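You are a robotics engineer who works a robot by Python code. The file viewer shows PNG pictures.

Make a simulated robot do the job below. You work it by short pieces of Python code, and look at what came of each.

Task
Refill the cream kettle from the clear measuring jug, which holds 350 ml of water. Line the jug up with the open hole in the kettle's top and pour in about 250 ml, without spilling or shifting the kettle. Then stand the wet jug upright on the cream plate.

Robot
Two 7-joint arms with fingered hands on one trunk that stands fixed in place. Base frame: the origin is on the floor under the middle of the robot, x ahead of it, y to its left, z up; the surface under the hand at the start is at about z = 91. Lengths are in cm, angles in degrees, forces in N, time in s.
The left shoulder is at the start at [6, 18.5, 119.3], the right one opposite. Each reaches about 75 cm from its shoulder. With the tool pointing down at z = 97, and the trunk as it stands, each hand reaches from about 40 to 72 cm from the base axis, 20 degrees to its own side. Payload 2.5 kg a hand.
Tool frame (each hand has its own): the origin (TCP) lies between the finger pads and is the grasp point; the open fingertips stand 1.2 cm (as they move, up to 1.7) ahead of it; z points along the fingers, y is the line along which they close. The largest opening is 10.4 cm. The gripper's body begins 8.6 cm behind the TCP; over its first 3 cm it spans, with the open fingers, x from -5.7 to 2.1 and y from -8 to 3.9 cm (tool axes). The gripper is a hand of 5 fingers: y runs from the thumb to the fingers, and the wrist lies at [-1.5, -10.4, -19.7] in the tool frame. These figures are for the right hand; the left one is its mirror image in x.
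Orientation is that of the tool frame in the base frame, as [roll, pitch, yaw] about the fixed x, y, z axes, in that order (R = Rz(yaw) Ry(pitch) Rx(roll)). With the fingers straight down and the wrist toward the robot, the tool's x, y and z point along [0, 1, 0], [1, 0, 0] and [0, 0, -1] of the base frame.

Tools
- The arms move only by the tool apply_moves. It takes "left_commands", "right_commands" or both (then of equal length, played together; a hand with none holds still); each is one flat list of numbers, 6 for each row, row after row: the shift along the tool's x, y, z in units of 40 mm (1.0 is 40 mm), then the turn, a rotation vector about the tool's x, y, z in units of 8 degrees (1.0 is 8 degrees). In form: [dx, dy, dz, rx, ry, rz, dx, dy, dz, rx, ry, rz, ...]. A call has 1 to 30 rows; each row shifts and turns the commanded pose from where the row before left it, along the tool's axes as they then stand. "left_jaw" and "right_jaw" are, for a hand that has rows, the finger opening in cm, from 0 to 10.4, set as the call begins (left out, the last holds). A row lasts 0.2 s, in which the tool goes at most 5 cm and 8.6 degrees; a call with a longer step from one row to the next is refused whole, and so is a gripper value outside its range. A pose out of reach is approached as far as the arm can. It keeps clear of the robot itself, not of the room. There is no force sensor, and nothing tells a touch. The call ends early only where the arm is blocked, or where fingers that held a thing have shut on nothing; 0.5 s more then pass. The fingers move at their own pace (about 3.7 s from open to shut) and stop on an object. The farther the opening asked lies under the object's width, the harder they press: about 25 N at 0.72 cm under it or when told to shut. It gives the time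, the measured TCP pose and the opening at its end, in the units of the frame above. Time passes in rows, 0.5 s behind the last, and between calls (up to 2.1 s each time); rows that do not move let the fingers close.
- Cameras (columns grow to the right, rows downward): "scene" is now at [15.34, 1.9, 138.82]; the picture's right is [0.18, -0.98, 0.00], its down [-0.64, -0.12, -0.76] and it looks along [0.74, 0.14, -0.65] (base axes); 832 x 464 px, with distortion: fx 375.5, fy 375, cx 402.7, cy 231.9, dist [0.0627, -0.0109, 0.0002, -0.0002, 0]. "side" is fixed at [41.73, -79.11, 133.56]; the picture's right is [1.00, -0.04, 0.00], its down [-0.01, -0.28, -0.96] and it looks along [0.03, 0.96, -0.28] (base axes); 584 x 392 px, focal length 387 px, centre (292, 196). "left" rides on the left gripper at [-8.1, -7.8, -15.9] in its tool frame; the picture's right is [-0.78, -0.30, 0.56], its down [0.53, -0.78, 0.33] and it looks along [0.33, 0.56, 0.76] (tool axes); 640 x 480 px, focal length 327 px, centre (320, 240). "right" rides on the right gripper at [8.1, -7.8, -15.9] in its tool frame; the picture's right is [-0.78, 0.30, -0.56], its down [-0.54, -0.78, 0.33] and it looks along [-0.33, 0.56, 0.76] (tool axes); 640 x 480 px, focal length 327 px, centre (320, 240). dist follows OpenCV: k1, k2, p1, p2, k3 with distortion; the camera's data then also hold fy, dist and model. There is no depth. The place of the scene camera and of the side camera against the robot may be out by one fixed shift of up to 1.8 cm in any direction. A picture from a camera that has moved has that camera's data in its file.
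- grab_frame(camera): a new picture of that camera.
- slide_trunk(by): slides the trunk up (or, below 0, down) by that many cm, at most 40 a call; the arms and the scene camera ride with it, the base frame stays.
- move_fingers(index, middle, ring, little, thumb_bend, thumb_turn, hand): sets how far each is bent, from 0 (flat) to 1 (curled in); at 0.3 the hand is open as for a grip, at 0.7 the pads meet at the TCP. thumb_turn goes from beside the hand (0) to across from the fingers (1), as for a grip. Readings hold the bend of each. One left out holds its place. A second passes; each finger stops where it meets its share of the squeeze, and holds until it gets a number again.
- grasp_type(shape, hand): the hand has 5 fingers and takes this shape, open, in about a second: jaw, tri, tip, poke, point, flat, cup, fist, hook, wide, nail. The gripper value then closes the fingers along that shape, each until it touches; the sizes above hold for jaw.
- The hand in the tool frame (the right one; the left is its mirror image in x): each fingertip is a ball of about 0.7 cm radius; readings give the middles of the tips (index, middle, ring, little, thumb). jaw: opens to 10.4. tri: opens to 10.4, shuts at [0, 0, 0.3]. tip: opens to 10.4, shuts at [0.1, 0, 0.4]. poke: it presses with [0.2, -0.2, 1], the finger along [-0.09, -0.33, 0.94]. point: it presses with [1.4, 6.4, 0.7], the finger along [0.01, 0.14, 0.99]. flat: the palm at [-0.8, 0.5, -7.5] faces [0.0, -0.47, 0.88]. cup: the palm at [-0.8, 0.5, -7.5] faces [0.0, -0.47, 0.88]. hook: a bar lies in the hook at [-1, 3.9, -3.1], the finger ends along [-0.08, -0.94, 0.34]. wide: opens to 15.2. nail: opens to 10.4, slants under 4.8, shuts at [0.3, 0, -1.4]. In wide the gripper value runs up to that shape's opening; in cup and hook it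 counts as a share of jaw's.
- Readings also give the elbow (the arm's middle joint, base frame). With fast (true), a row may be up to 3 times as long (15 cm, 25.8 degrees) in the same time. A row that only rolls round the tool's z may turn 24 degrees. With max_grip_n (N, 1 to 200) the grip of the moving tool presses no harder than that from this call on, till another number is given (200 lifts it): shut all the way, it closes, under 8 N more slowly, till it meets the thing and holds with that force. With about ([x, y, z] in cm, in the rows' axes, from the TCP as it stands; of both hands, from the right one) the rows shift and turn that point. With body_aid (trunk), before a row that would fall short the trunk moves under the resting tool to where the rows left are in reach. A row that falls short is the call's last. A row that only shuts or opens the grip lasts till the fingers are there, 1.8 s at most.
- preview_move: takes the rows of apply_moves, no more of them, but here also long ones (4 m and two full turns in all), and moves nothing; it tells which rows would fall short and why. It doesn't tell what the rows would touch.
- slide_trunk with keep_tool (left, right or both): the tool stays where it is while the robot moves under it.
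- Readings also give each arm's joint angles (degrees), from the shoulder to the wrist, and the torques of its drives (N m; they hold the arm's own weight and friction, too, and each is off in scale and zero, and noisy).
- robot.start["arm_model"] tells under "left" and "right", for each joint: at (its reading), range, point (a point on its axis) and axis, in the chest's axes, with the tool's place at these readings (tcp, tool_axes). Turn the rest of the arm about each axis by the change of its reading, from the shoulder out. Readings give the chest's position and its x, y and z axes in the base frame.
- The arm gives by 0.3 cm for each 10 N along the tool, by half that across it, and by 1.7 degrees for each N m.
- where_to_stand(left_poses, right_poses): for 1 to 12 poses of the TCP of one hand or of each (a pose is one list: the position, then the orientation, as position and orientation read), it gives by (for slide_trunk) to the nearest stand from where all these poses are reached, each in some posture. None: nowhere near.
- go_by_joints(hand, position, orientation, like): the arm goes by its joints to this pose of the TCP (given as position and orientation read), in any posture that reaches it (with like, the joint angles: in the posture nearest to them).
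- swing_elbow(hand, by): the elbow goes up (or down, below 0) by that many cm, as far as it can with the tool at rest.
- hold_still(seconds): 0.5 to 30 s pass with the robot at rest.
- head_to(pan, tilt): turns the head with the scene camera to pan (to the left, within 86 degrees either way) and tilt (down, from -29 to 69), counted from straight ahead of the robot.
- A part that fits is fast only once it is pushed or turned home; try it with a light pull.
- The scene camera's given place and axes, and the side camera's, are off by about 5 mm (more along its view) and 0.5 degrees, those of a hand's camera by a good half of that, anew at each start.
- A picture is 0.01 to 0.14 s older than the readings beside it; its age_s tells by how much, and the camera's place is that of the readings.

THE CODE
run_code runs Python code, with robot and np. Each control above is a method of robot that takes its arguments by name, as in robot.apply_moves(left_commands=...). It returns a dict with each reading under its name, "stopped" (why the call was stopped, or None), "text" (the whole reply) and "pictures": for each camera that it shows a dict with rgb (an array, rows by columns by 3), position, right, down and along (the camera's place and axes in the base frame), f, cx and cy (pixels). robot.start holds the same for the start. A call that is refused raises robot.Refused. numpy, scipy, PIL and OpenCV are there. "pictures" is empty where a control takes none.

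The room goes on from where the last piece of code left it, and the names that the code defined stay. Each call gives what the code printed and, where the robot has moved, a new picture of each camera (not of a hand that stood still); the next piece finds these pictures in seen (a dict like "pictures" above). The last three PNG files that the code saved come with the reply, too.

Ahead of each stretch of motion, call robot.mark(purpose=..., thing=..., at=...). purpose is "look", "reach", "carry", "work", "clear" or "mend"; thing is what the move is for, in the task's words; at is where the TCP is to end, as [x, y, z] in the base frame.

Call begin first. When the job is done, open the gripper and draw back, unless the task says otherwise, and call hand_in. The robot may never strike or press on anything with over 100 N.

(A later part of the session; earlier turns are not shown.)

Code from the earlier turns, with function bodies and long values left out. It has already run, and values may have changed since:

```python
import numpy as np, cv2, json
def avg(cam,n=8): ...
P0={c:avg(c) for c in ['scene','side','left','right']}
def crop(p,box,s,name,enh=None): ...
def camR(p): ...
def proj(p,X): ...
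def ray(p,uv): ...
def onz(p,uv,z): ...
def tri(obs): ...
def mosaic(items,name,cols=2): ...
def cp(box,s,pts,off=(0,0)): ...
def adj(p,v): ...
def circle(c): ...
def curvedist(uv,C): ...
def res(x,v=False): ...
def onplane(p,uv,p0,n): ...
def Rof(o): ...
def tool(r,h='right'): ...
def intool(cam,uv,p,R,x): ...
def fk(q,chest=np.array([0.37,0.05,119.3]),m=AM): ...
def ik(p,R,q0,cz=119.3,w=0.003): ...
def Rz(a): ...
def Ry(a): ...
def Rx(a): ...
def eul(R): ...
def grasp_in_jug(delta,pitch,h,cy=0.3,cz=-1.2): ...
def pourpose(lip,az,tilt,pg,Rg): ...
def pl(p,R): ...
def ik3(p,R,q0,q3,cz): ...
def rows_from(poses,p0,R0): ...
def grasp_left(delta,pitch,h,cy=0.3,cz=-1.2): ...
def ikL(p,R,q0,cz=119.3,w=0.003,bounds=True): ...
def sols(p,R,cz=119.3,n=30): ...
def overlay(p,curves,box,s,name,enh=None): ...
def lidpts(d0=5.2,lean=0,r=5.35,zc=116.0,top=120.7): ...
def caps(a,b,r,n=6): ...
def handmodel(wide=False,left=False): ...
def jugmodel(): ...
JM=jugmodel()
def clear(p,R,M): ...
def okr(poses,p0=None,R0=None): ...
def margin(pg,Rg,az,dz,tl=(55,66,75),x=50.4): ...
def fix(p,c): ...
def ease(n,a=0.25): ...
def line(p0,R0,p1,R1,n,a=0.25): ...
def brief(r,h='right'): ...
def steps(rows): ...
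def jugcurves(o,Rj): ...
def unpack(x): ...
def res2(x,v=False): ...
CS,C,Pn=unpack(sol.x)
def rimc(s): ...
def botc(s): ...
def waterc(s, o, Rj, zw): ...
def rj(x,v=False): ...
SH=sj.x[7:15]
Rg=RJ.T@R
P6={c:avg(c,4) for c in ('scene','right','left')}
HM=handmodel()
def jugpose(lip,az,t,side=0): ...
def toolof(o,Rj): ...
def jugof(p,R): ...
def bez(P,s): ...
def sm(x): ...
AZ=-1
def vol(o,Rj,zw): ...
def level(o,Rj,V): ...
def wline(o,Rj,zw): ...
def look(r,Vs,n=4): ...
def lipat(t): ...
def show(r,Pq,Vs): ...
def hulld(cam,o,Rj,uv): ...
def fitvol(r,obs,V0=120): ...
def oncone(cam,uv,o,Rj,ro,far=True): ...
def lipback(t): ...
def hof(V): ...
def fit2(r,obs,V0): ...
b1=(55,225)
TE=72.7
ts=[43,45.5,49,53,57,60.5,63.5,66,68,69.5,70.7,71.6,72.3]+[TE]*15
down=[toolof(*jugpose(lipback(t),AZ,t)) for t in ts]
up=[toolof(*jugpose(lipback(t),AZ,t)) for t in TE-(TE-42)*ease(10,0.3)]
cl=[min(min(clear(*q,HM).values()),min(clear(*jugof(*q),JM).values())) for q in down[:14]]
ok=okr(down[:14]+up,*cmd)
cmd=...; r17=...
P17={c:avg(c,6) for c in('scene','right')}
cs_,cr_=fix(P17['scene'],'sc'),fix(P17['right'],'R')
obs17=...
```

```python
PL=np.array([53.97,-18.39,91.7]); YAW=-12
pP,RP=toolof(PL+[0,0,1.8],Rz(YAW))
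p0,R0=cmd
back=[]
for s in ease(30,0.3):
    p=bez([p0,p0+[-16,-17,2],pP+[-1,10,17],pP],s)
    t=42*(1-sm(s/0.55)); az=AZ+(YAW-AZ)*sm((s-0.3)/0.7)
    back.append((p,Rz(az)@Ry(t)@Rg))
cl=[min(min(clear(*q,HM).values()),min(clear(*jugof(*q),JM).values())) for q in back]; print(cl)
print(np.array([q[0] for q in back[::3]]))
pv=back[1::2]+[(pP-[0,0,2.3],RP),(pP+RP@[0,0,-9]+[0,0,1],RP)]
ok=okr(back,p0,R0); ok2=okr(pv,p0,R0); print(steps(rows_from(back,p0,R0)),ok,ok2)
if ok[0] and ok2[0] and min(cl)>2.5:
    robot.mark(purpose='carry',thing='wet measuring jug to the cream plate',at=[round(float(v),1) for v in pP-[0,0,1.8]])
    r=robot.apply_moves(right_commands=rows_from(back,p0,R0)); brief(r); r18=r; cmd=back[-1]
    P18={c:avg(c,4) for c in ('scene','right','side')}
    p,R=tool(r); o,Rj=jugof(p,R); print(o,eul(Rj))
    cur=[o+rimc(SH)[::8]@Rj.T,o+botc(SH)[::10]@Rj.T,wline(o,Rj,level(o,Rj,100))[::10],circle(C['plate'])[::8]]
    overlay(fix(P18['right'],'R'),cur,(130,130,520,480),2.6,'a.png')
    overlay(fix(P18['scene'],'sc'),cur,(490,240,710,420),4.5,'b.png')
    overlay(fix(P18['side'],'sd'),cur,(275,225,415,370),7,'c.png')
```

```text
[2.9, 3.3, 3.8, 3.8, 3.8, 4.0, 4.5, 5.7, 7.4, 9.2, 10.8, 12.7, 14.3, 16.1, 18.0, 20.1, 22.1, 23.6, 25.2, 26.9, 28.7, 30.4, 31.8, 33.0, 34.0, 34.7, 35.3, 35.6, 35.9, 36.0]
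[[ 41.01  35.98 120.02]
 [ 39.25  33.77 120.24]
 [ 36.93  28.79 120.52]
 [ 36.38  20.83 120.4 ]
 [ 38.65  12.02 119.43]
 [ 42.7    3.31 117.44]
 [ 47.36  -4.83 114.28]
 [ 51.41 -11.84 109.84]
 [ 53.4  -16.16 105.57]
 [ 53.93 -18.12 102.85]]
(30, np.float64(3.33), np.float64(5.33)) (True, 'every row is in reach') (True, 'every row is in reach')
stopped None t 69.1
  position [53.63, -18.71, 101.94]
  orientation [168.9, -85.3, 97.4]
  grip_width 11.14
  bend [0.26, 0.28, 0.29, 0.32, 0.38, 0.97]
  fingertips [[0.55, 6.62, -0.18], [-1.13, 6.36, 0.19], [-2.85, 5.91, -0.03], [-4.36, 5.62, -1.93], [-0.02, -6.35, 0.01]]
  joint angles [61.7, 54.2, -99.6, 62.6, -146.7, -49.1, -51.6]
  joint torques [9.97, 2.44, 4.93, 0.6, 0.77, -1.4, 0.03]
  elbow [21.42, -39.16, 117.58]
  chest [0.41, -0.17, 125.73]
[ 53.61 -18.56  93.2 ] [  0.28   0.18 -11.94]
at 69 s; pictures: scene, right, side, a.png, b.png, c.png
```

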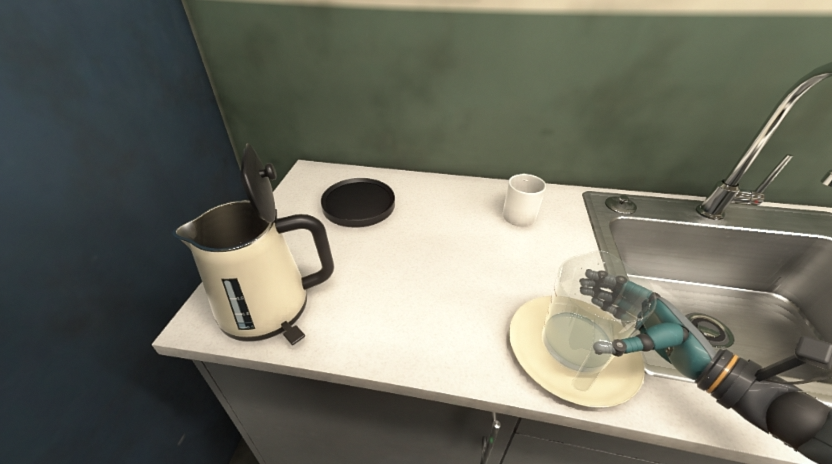

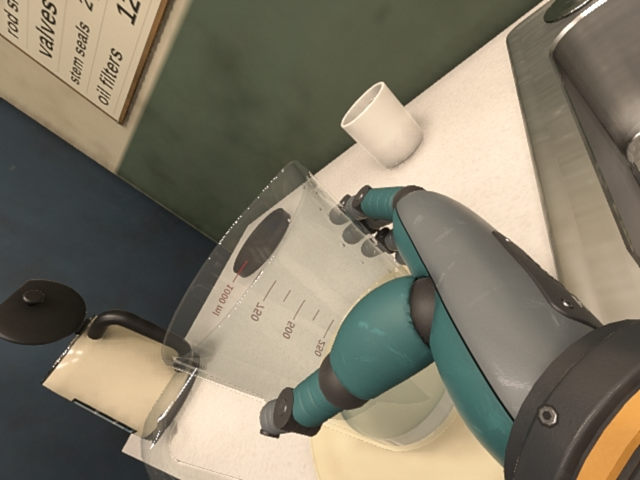

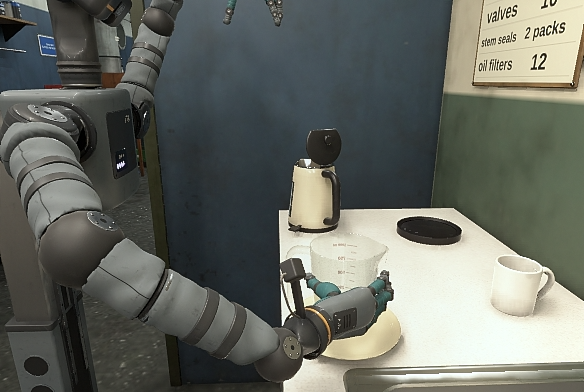

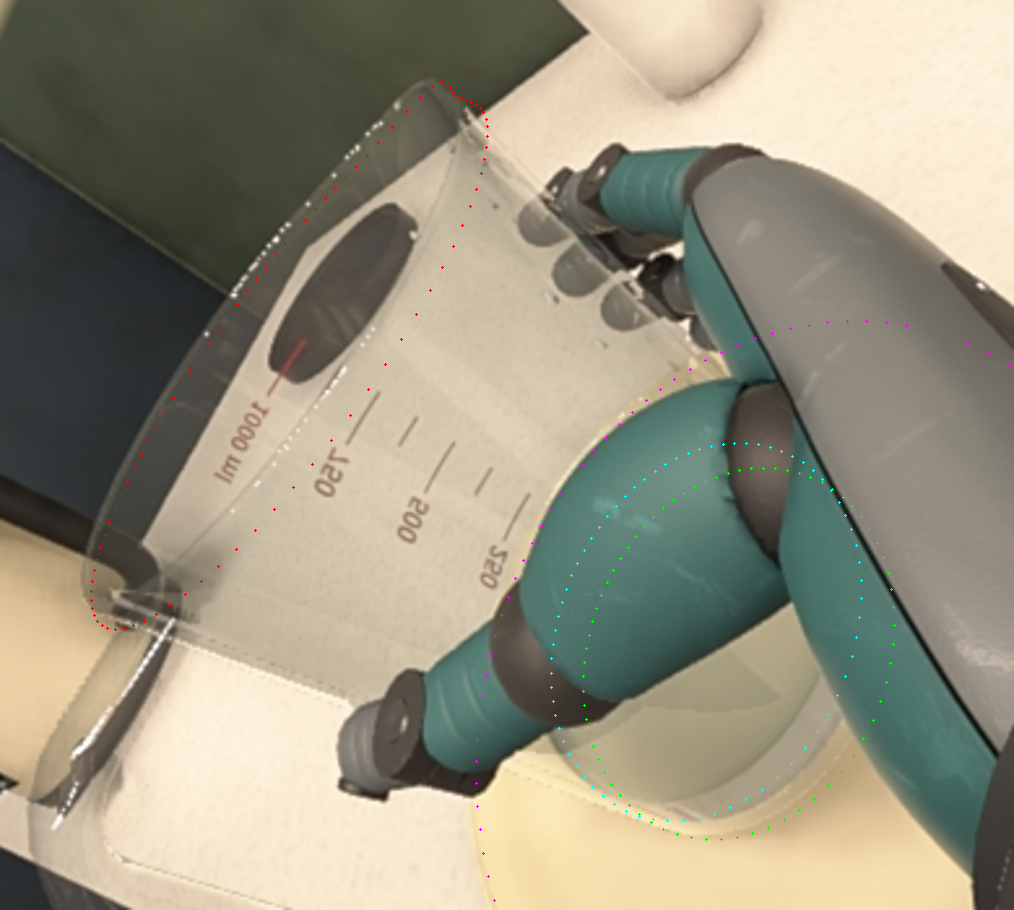

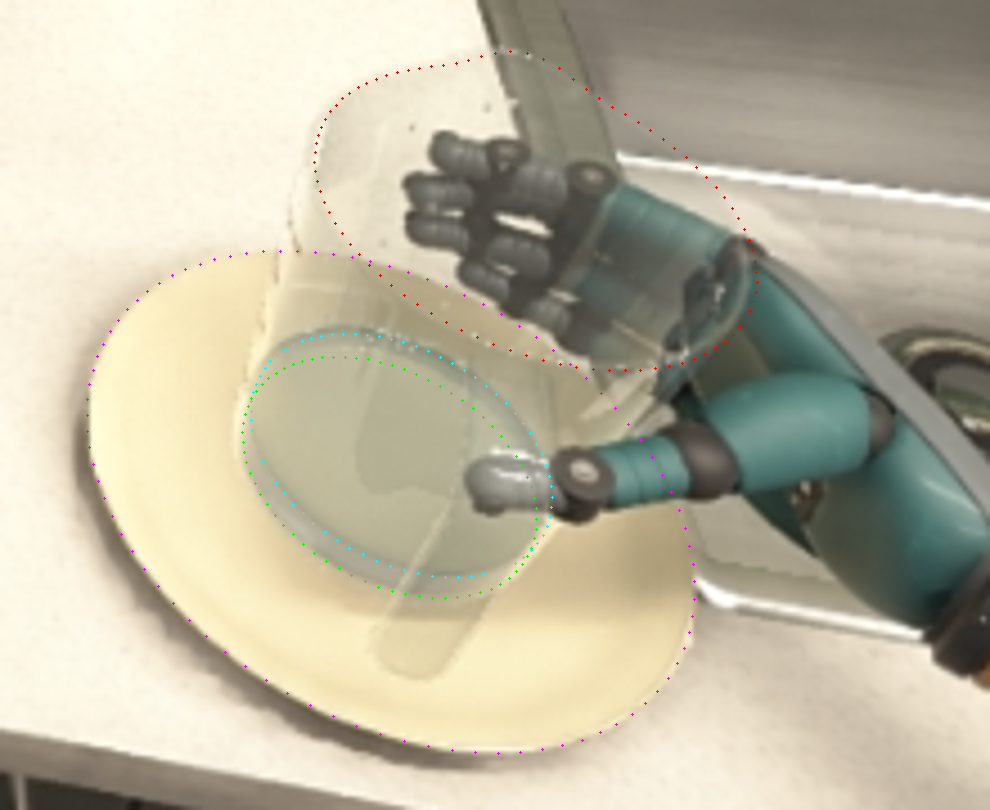

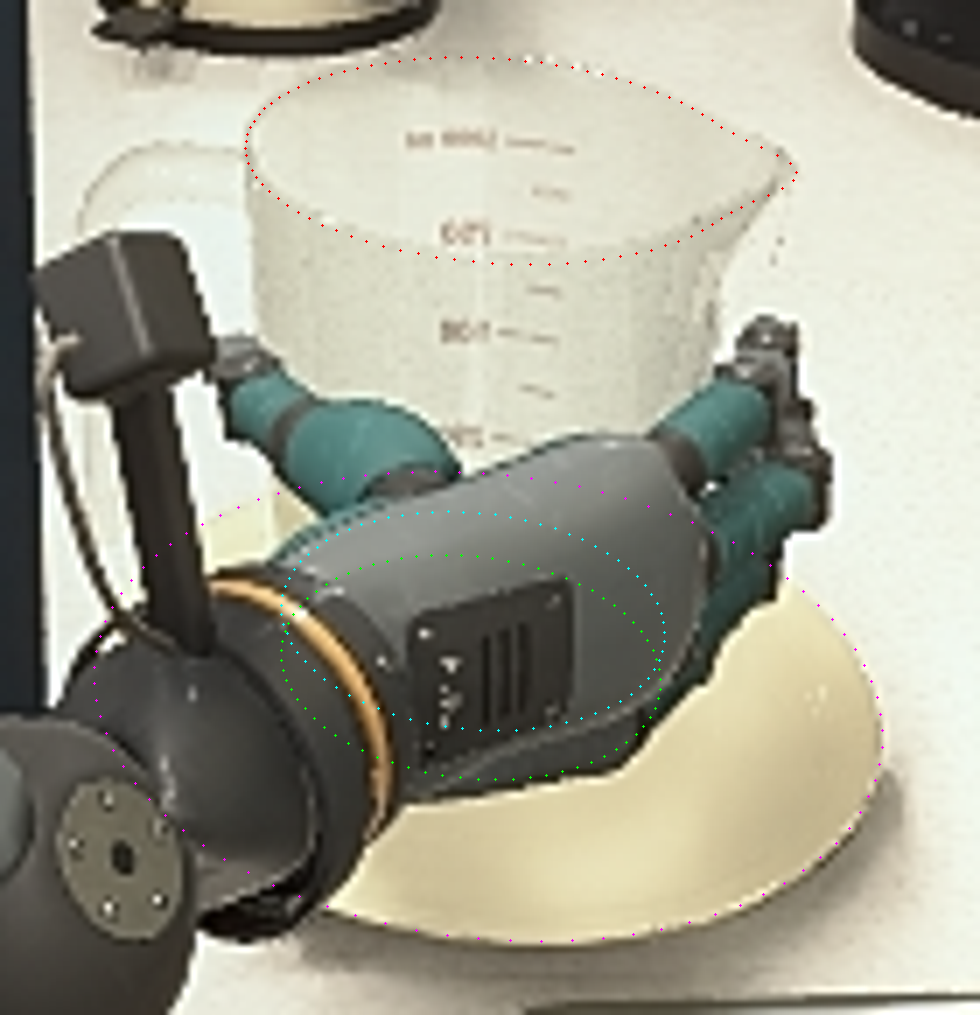

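```python
p0,R0=tool(r18)
path=line(p0,R0,p0+[0.25,0.1,-1.5],R0,5,0.4)
r=robot.apply_moves(right_commands=rows_from(path,p0,R0)); brief(r); r19=r
p,R=tool(r); o,Rj=jugof(p,R); print(o,eul(Rj))
P19={c:avg(c,3) for c in ('scene','right')}
crop(P19['right'],(130,130,520,480),2.6,'a.png'); crop(P19['scene'],(490,240,710,420),4.5,'b.png')
```

```text
stopped None t 71.2
  position [54.15, -18.35, 100.5]
  orientation [170.5, -85.2, 95.7]
  grip_width 11.13
  bend [0.26, 0.28, 0.29, 0.32, 0.38, 0.97]
  fingertips [[0.55, 6.62, -0.18], [-1.13, 6.36, 0.19], [-2.68, 6.12, -0.03], [-4.36, 5.62, -1.93], [-0.02, -6.35, 0.01]]
  joint angles [59.8, 51.0, -99.4, 57.8, -146.4, -51.1, -52.0]
  joint torques [10.11, 2.35, 4.59, 0.73, 0.8, -1.22, -0.07]
  elbow [21.7, -38.1, 116.16]
  chest [0.41, -0.17, 125.72]
[ 54.11 -18.22  91.76] [  0.15   0.28 -12.05]
at 71 s; pictures: scene, right, side, a.png, b.png
```

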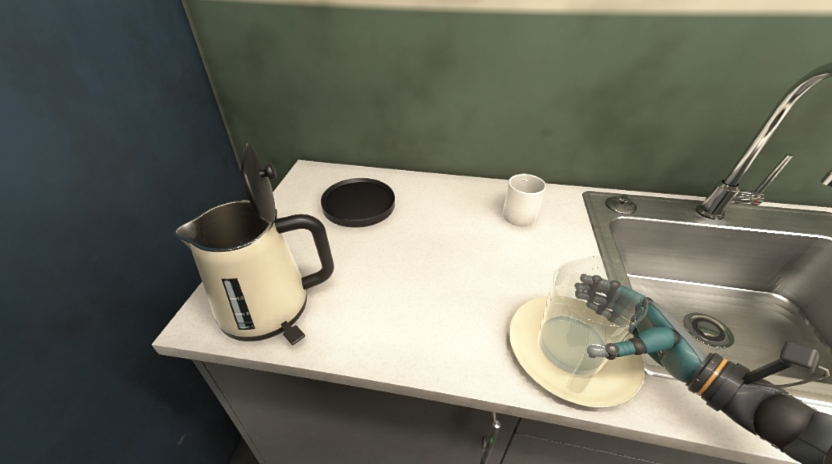

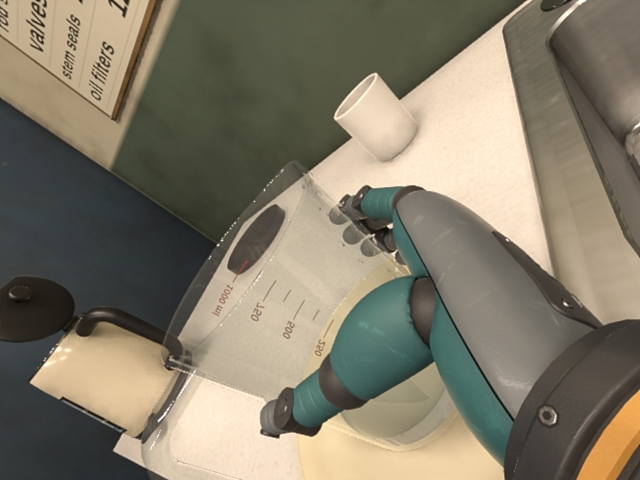

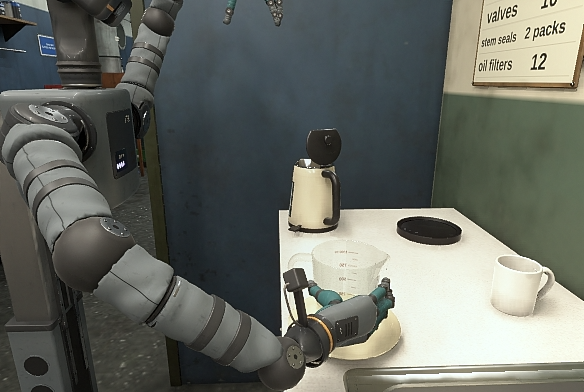

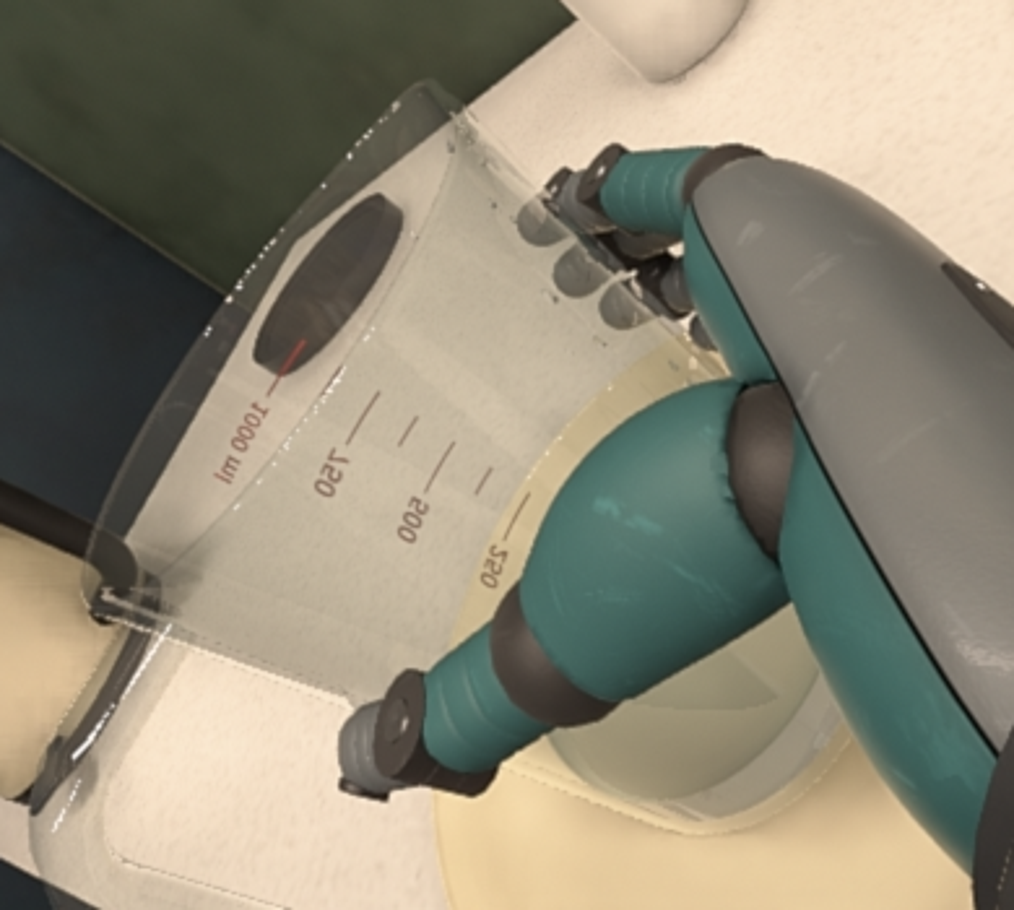

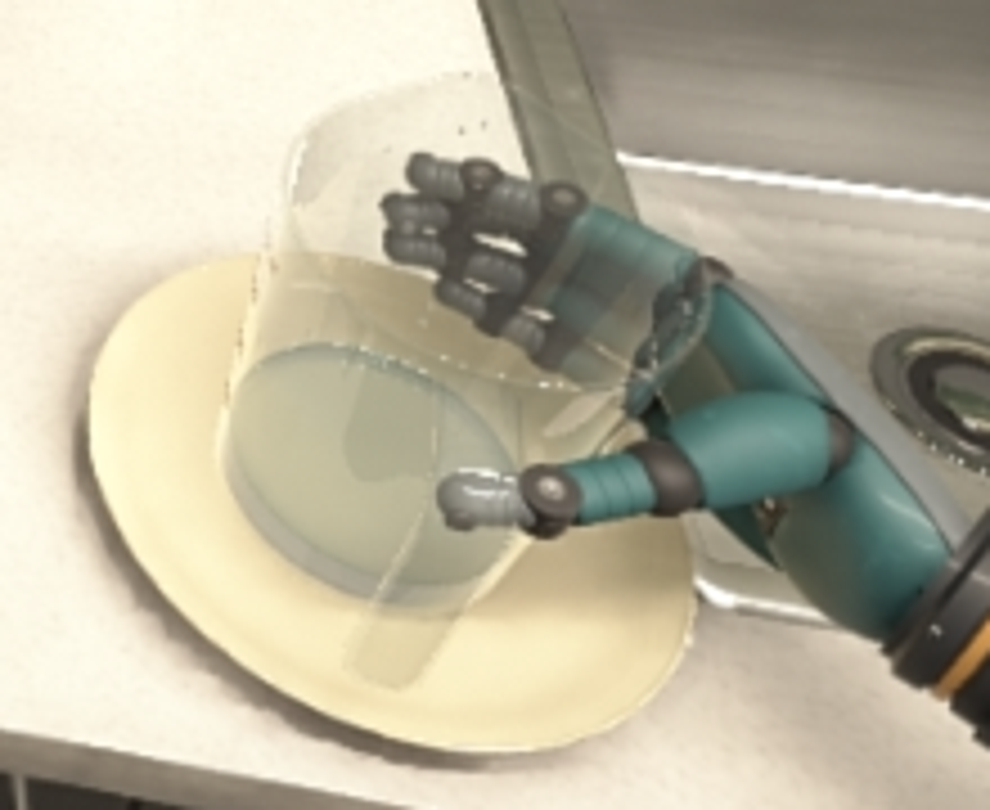

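```python
p0,R0=tool(r19)
path=line(p0,R0,p0+[0,0,-0.45],R0,3,0.4)
r=robot.apply_moves(right_commands=rows_from(path,p0,R0)); brief(r); r20=r
p,R=tool(r); o,Rj=jugof(p,R); print(o,eul(Rj))
P20={c:avg(c,3) for c in ('right',)}
crop(P20['right'],(130,130,520,480),2.6,'a.png')
```

```text
stopped None t 71.9
  position [54.24, -18.31, 100.37]
  orientation [168.5, -85.4, 97.7]
  grip_width 11.13
  bend [0.26, 0.28, 0.29, 0.32, 0.38, 0.96]
  fingertips [[0.68, 6.7, -0.22], [-1.04, 6.24, 0.35], [-2.7, 6.02, -0.02], [-4.36, 5.62, -1.93], [0.18, -6.24, 0.04]]
  joint angles [59.5, 50.3, -99.3, 56.6, -146.3, -51.6, -51.9]
  joint torques [7.18, 2.19, 2.84, 0.16, 0.14, -0.58, -0.24]
  elbow [22.11, -38.15, 116.13]
  chest [0.34, -0.12, 125.93]
[ 54.22 -18.15  91.63] [  0.39   0.18 -12.04]
at 72 s; pictures: scene, side, a.png
```

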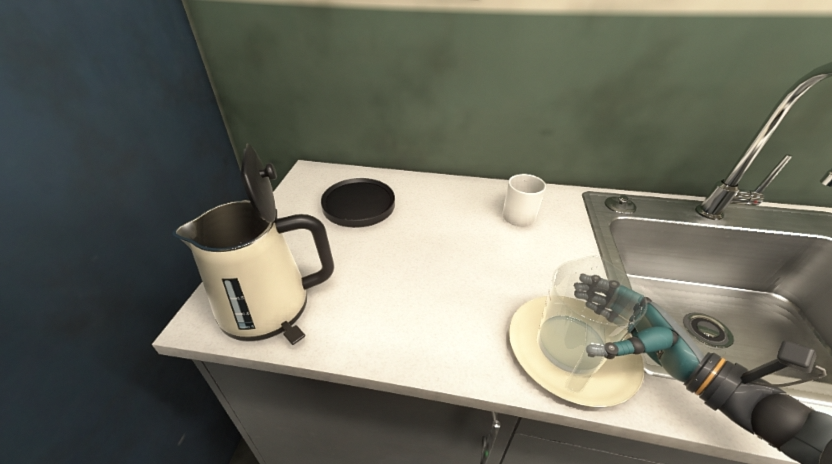

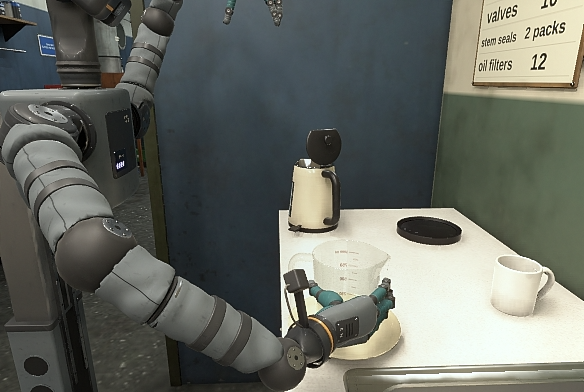

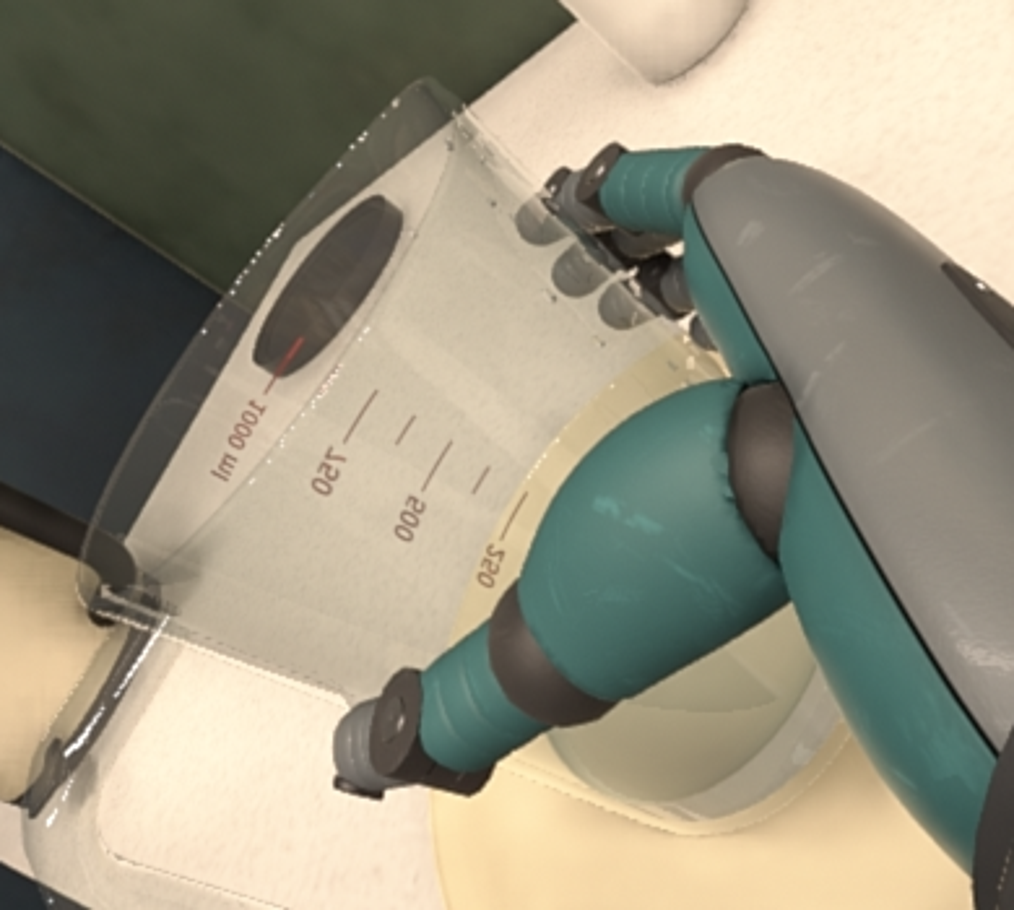

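```python
p0,R0=tool(r20); zh=R0[:,2].copy(); zh[2]=0; zh/=np.linalg.norm(zh)
pX=p0-14*zh+[-6,0,11]
path=[(bez([p0,p0-8*zh+[0,0,0.6],p0-13*zh+[-1,0,3],pX],s),R0) for s in ease(13,0.35)]
ok=okr(path,p0,R0); print(ok)
robot.mark(purpose='clear',thing='wet measuring jug on the cream plate',at=[round(float(v),1) for v in pX])
r=robot.apply_moves(right_commands=[0]*6,right_jaw=15.2); brief(r)
if ok[0] and r['right_grip_width']>14.3 and r['right_fingertips'][4][1]<-7.9:
    r=robot.apply_moves(right_commands=rows_from(path,p0,R0)); brief(r)
```

```text
(True, 'every row is in reach')
stopped None t 73.3
  position [54.23, -18.29, 100.08]
  orientation [170.2, -85.3, 95.9]
  grip_width 15.14
  bend [0.14, 0.16, 0.13, 0.0, 0.0, 1.0]
  fingertips [[0.58, 8.24, -1.45], [-1.14, 8.26, -1.29], [-2.74, 8.28, -1.62], [-4.46, 7.71, -3.72], [0.01, -8.33, -1.53]]
  joint angles [59.2, 50.2, -99.3, 56.7, -146.2, -51.5, -52.2]
  joint torques [9.42, 2.87, 3.5, 0.15, 0.53, -0.92, -0.14]
  elbow [22.2, -37.99, 115.98]
  chest [0.39, -0.06, 125.83]
stopped None t 76.3
  position [47.23, -32.19, 111.09]
  orientation [170.2, -85.3, 95.9]
  grip_width 15.12
  bend [0.14, 0.16, 0.13, 0.0, 0.0, 1.0]
  fingertips [[0.58, 8.24, -1.45], [-1.14, 8.26, -1.29], [-2.83, 8.29, -1.66], [-4.49, 7.72, -3.63], [0.1, -8.44, -1.55]]
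  joint angles [76.7, 76.8, -107.6, 66.5, -158.0, -63.6, -34.7]
  joint torques [6.69, 1.8, 4.25, -0.6, 0.85, -0.71, -0.17]
  elbow [13.58, -44.57, 123.14]
  chest [0.43, -0.1, 125.68]
at 76 s; pictures: scene, right, side
```

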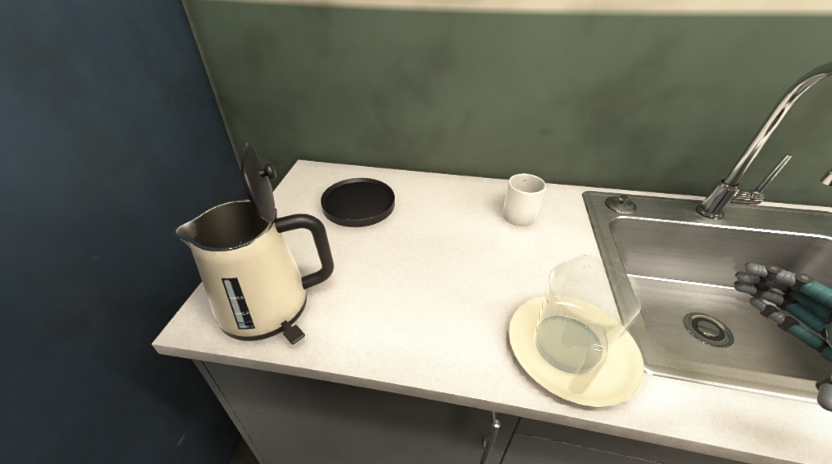

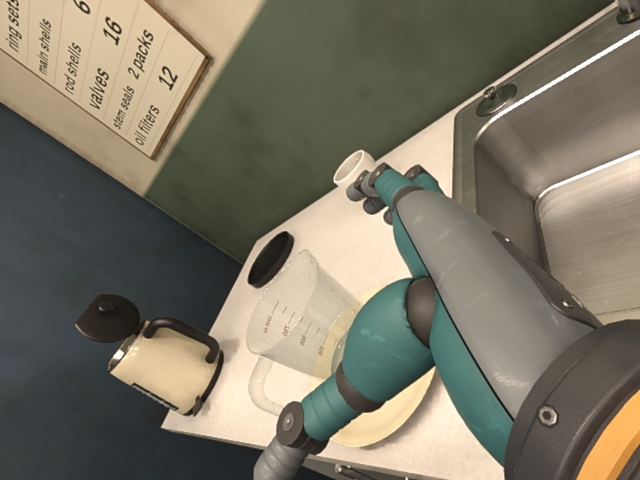

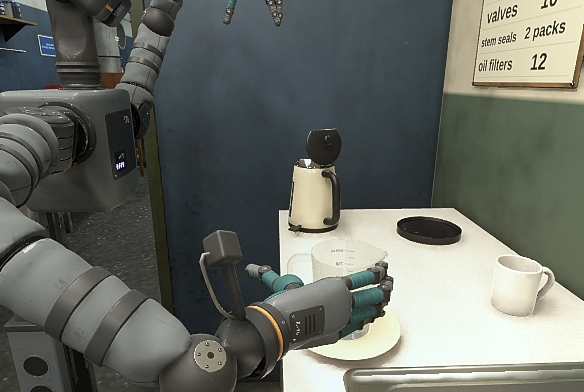

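```python
PF={c:avg(c,5) for c in ('scene','left','side')}
mosaic([(P6['scene'],(140,135,345,380),2.5),(PF['scene'],(140,135,345,380),2.5),(P6['left'],(290,215,495,400),2.5),(PF['left'],(290,215,495,400),2.5)],'a.png')
mosaic([(P0['side'],(270,120,360,240),5),(PF['side'],(270,120,360,240),5)],'b.png')
cf=fix(PF['scene'],'sc')
crop(cf,(500,240,660,415),6,'c.png',(15,99))
```

```text
at 76 s; pictures: a.png, b.png, c.png
```

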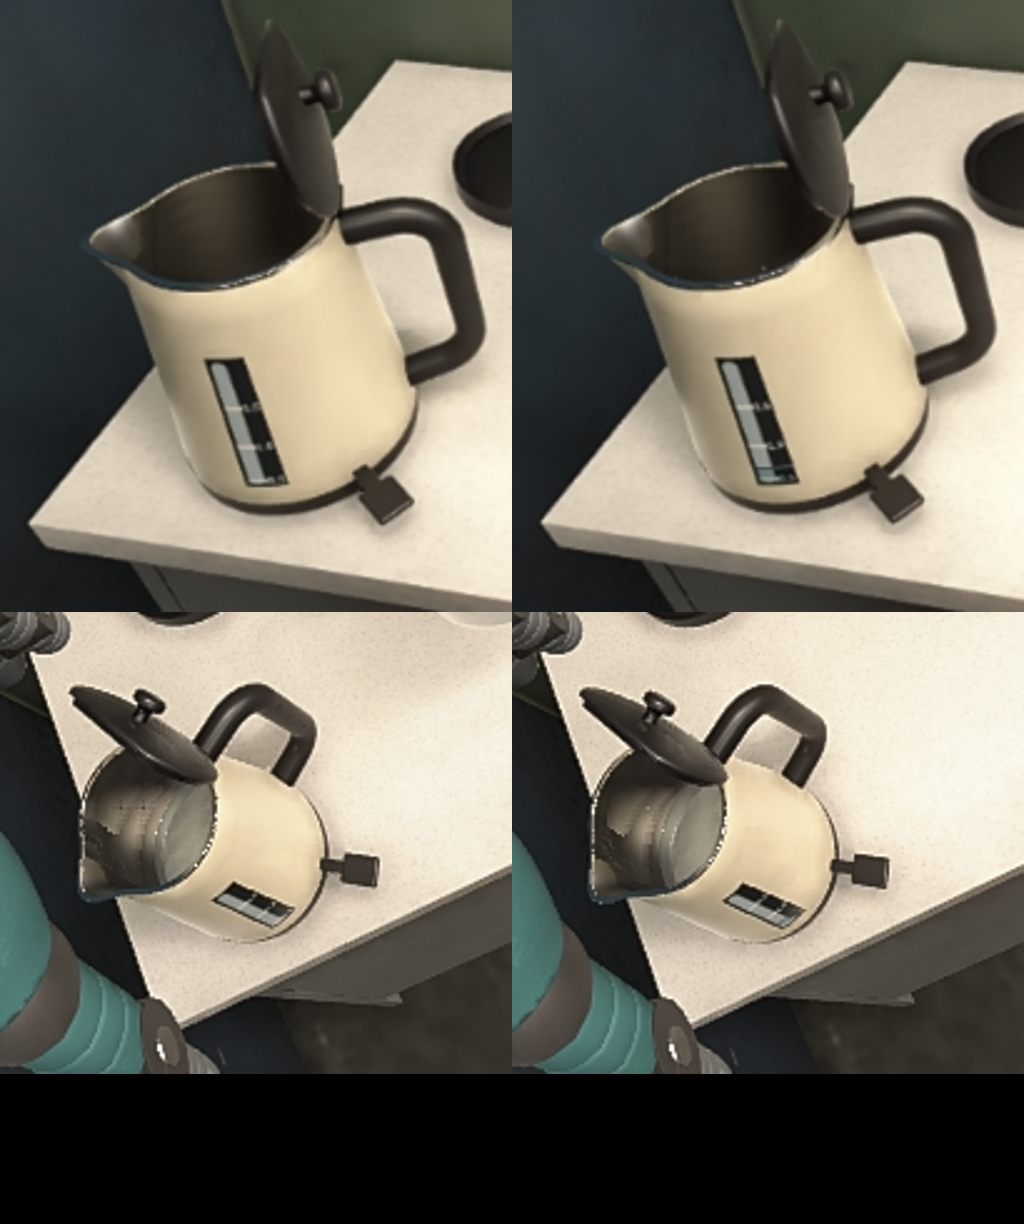

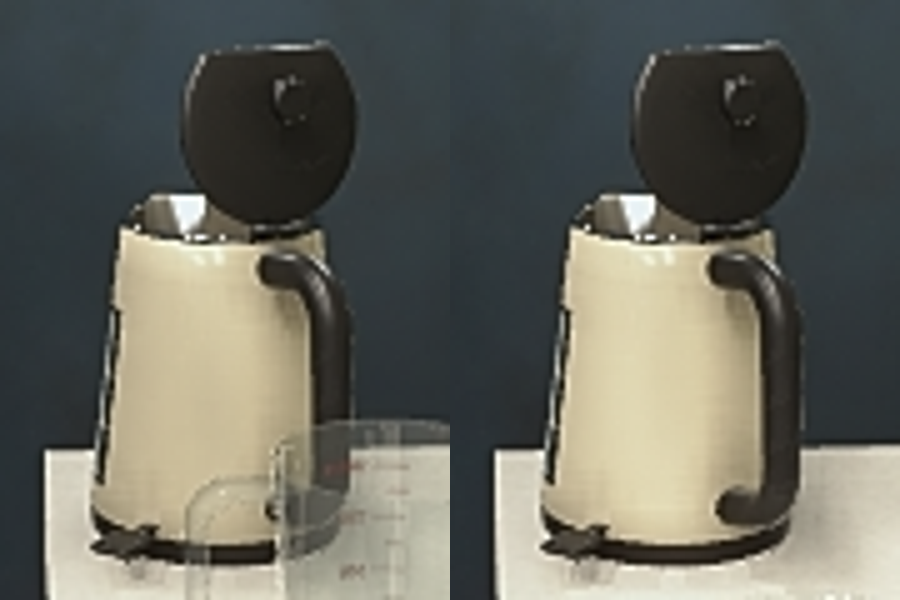

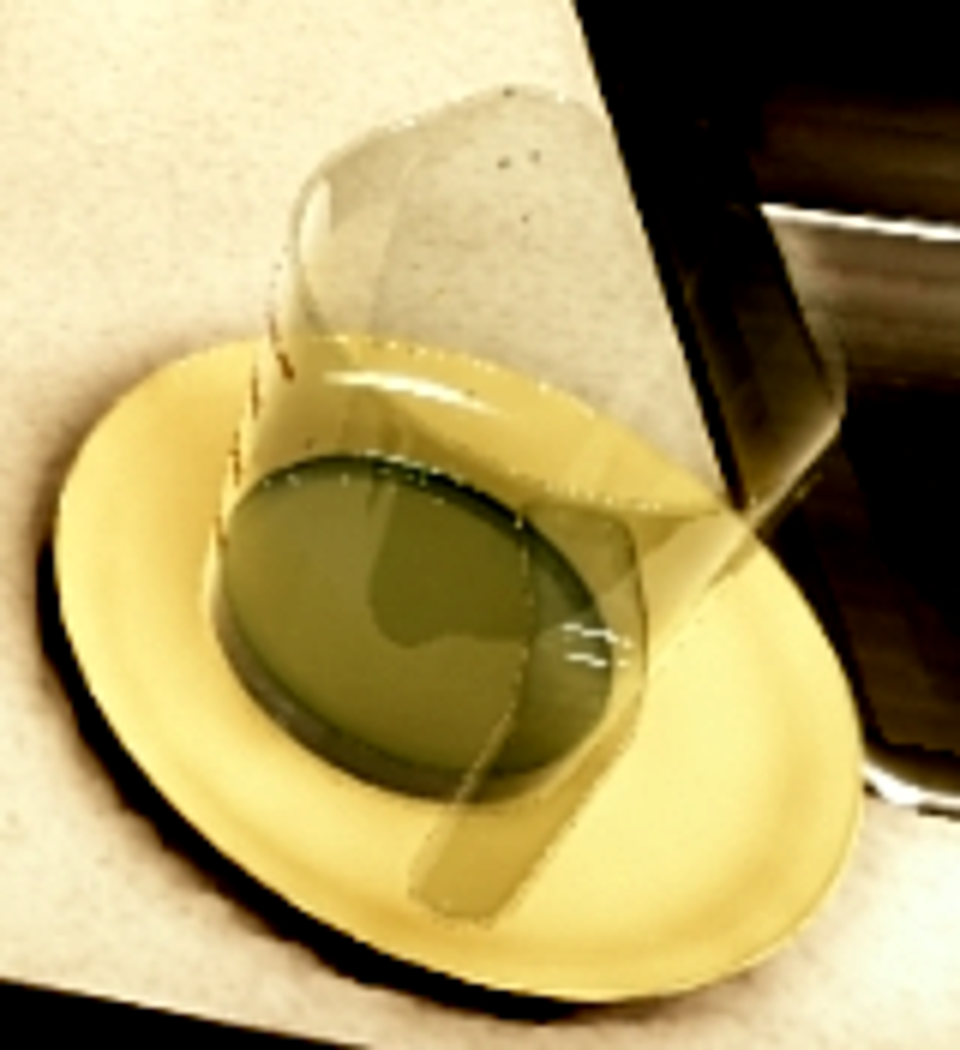

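Request:
hand_in()

```text
Handed in.
```

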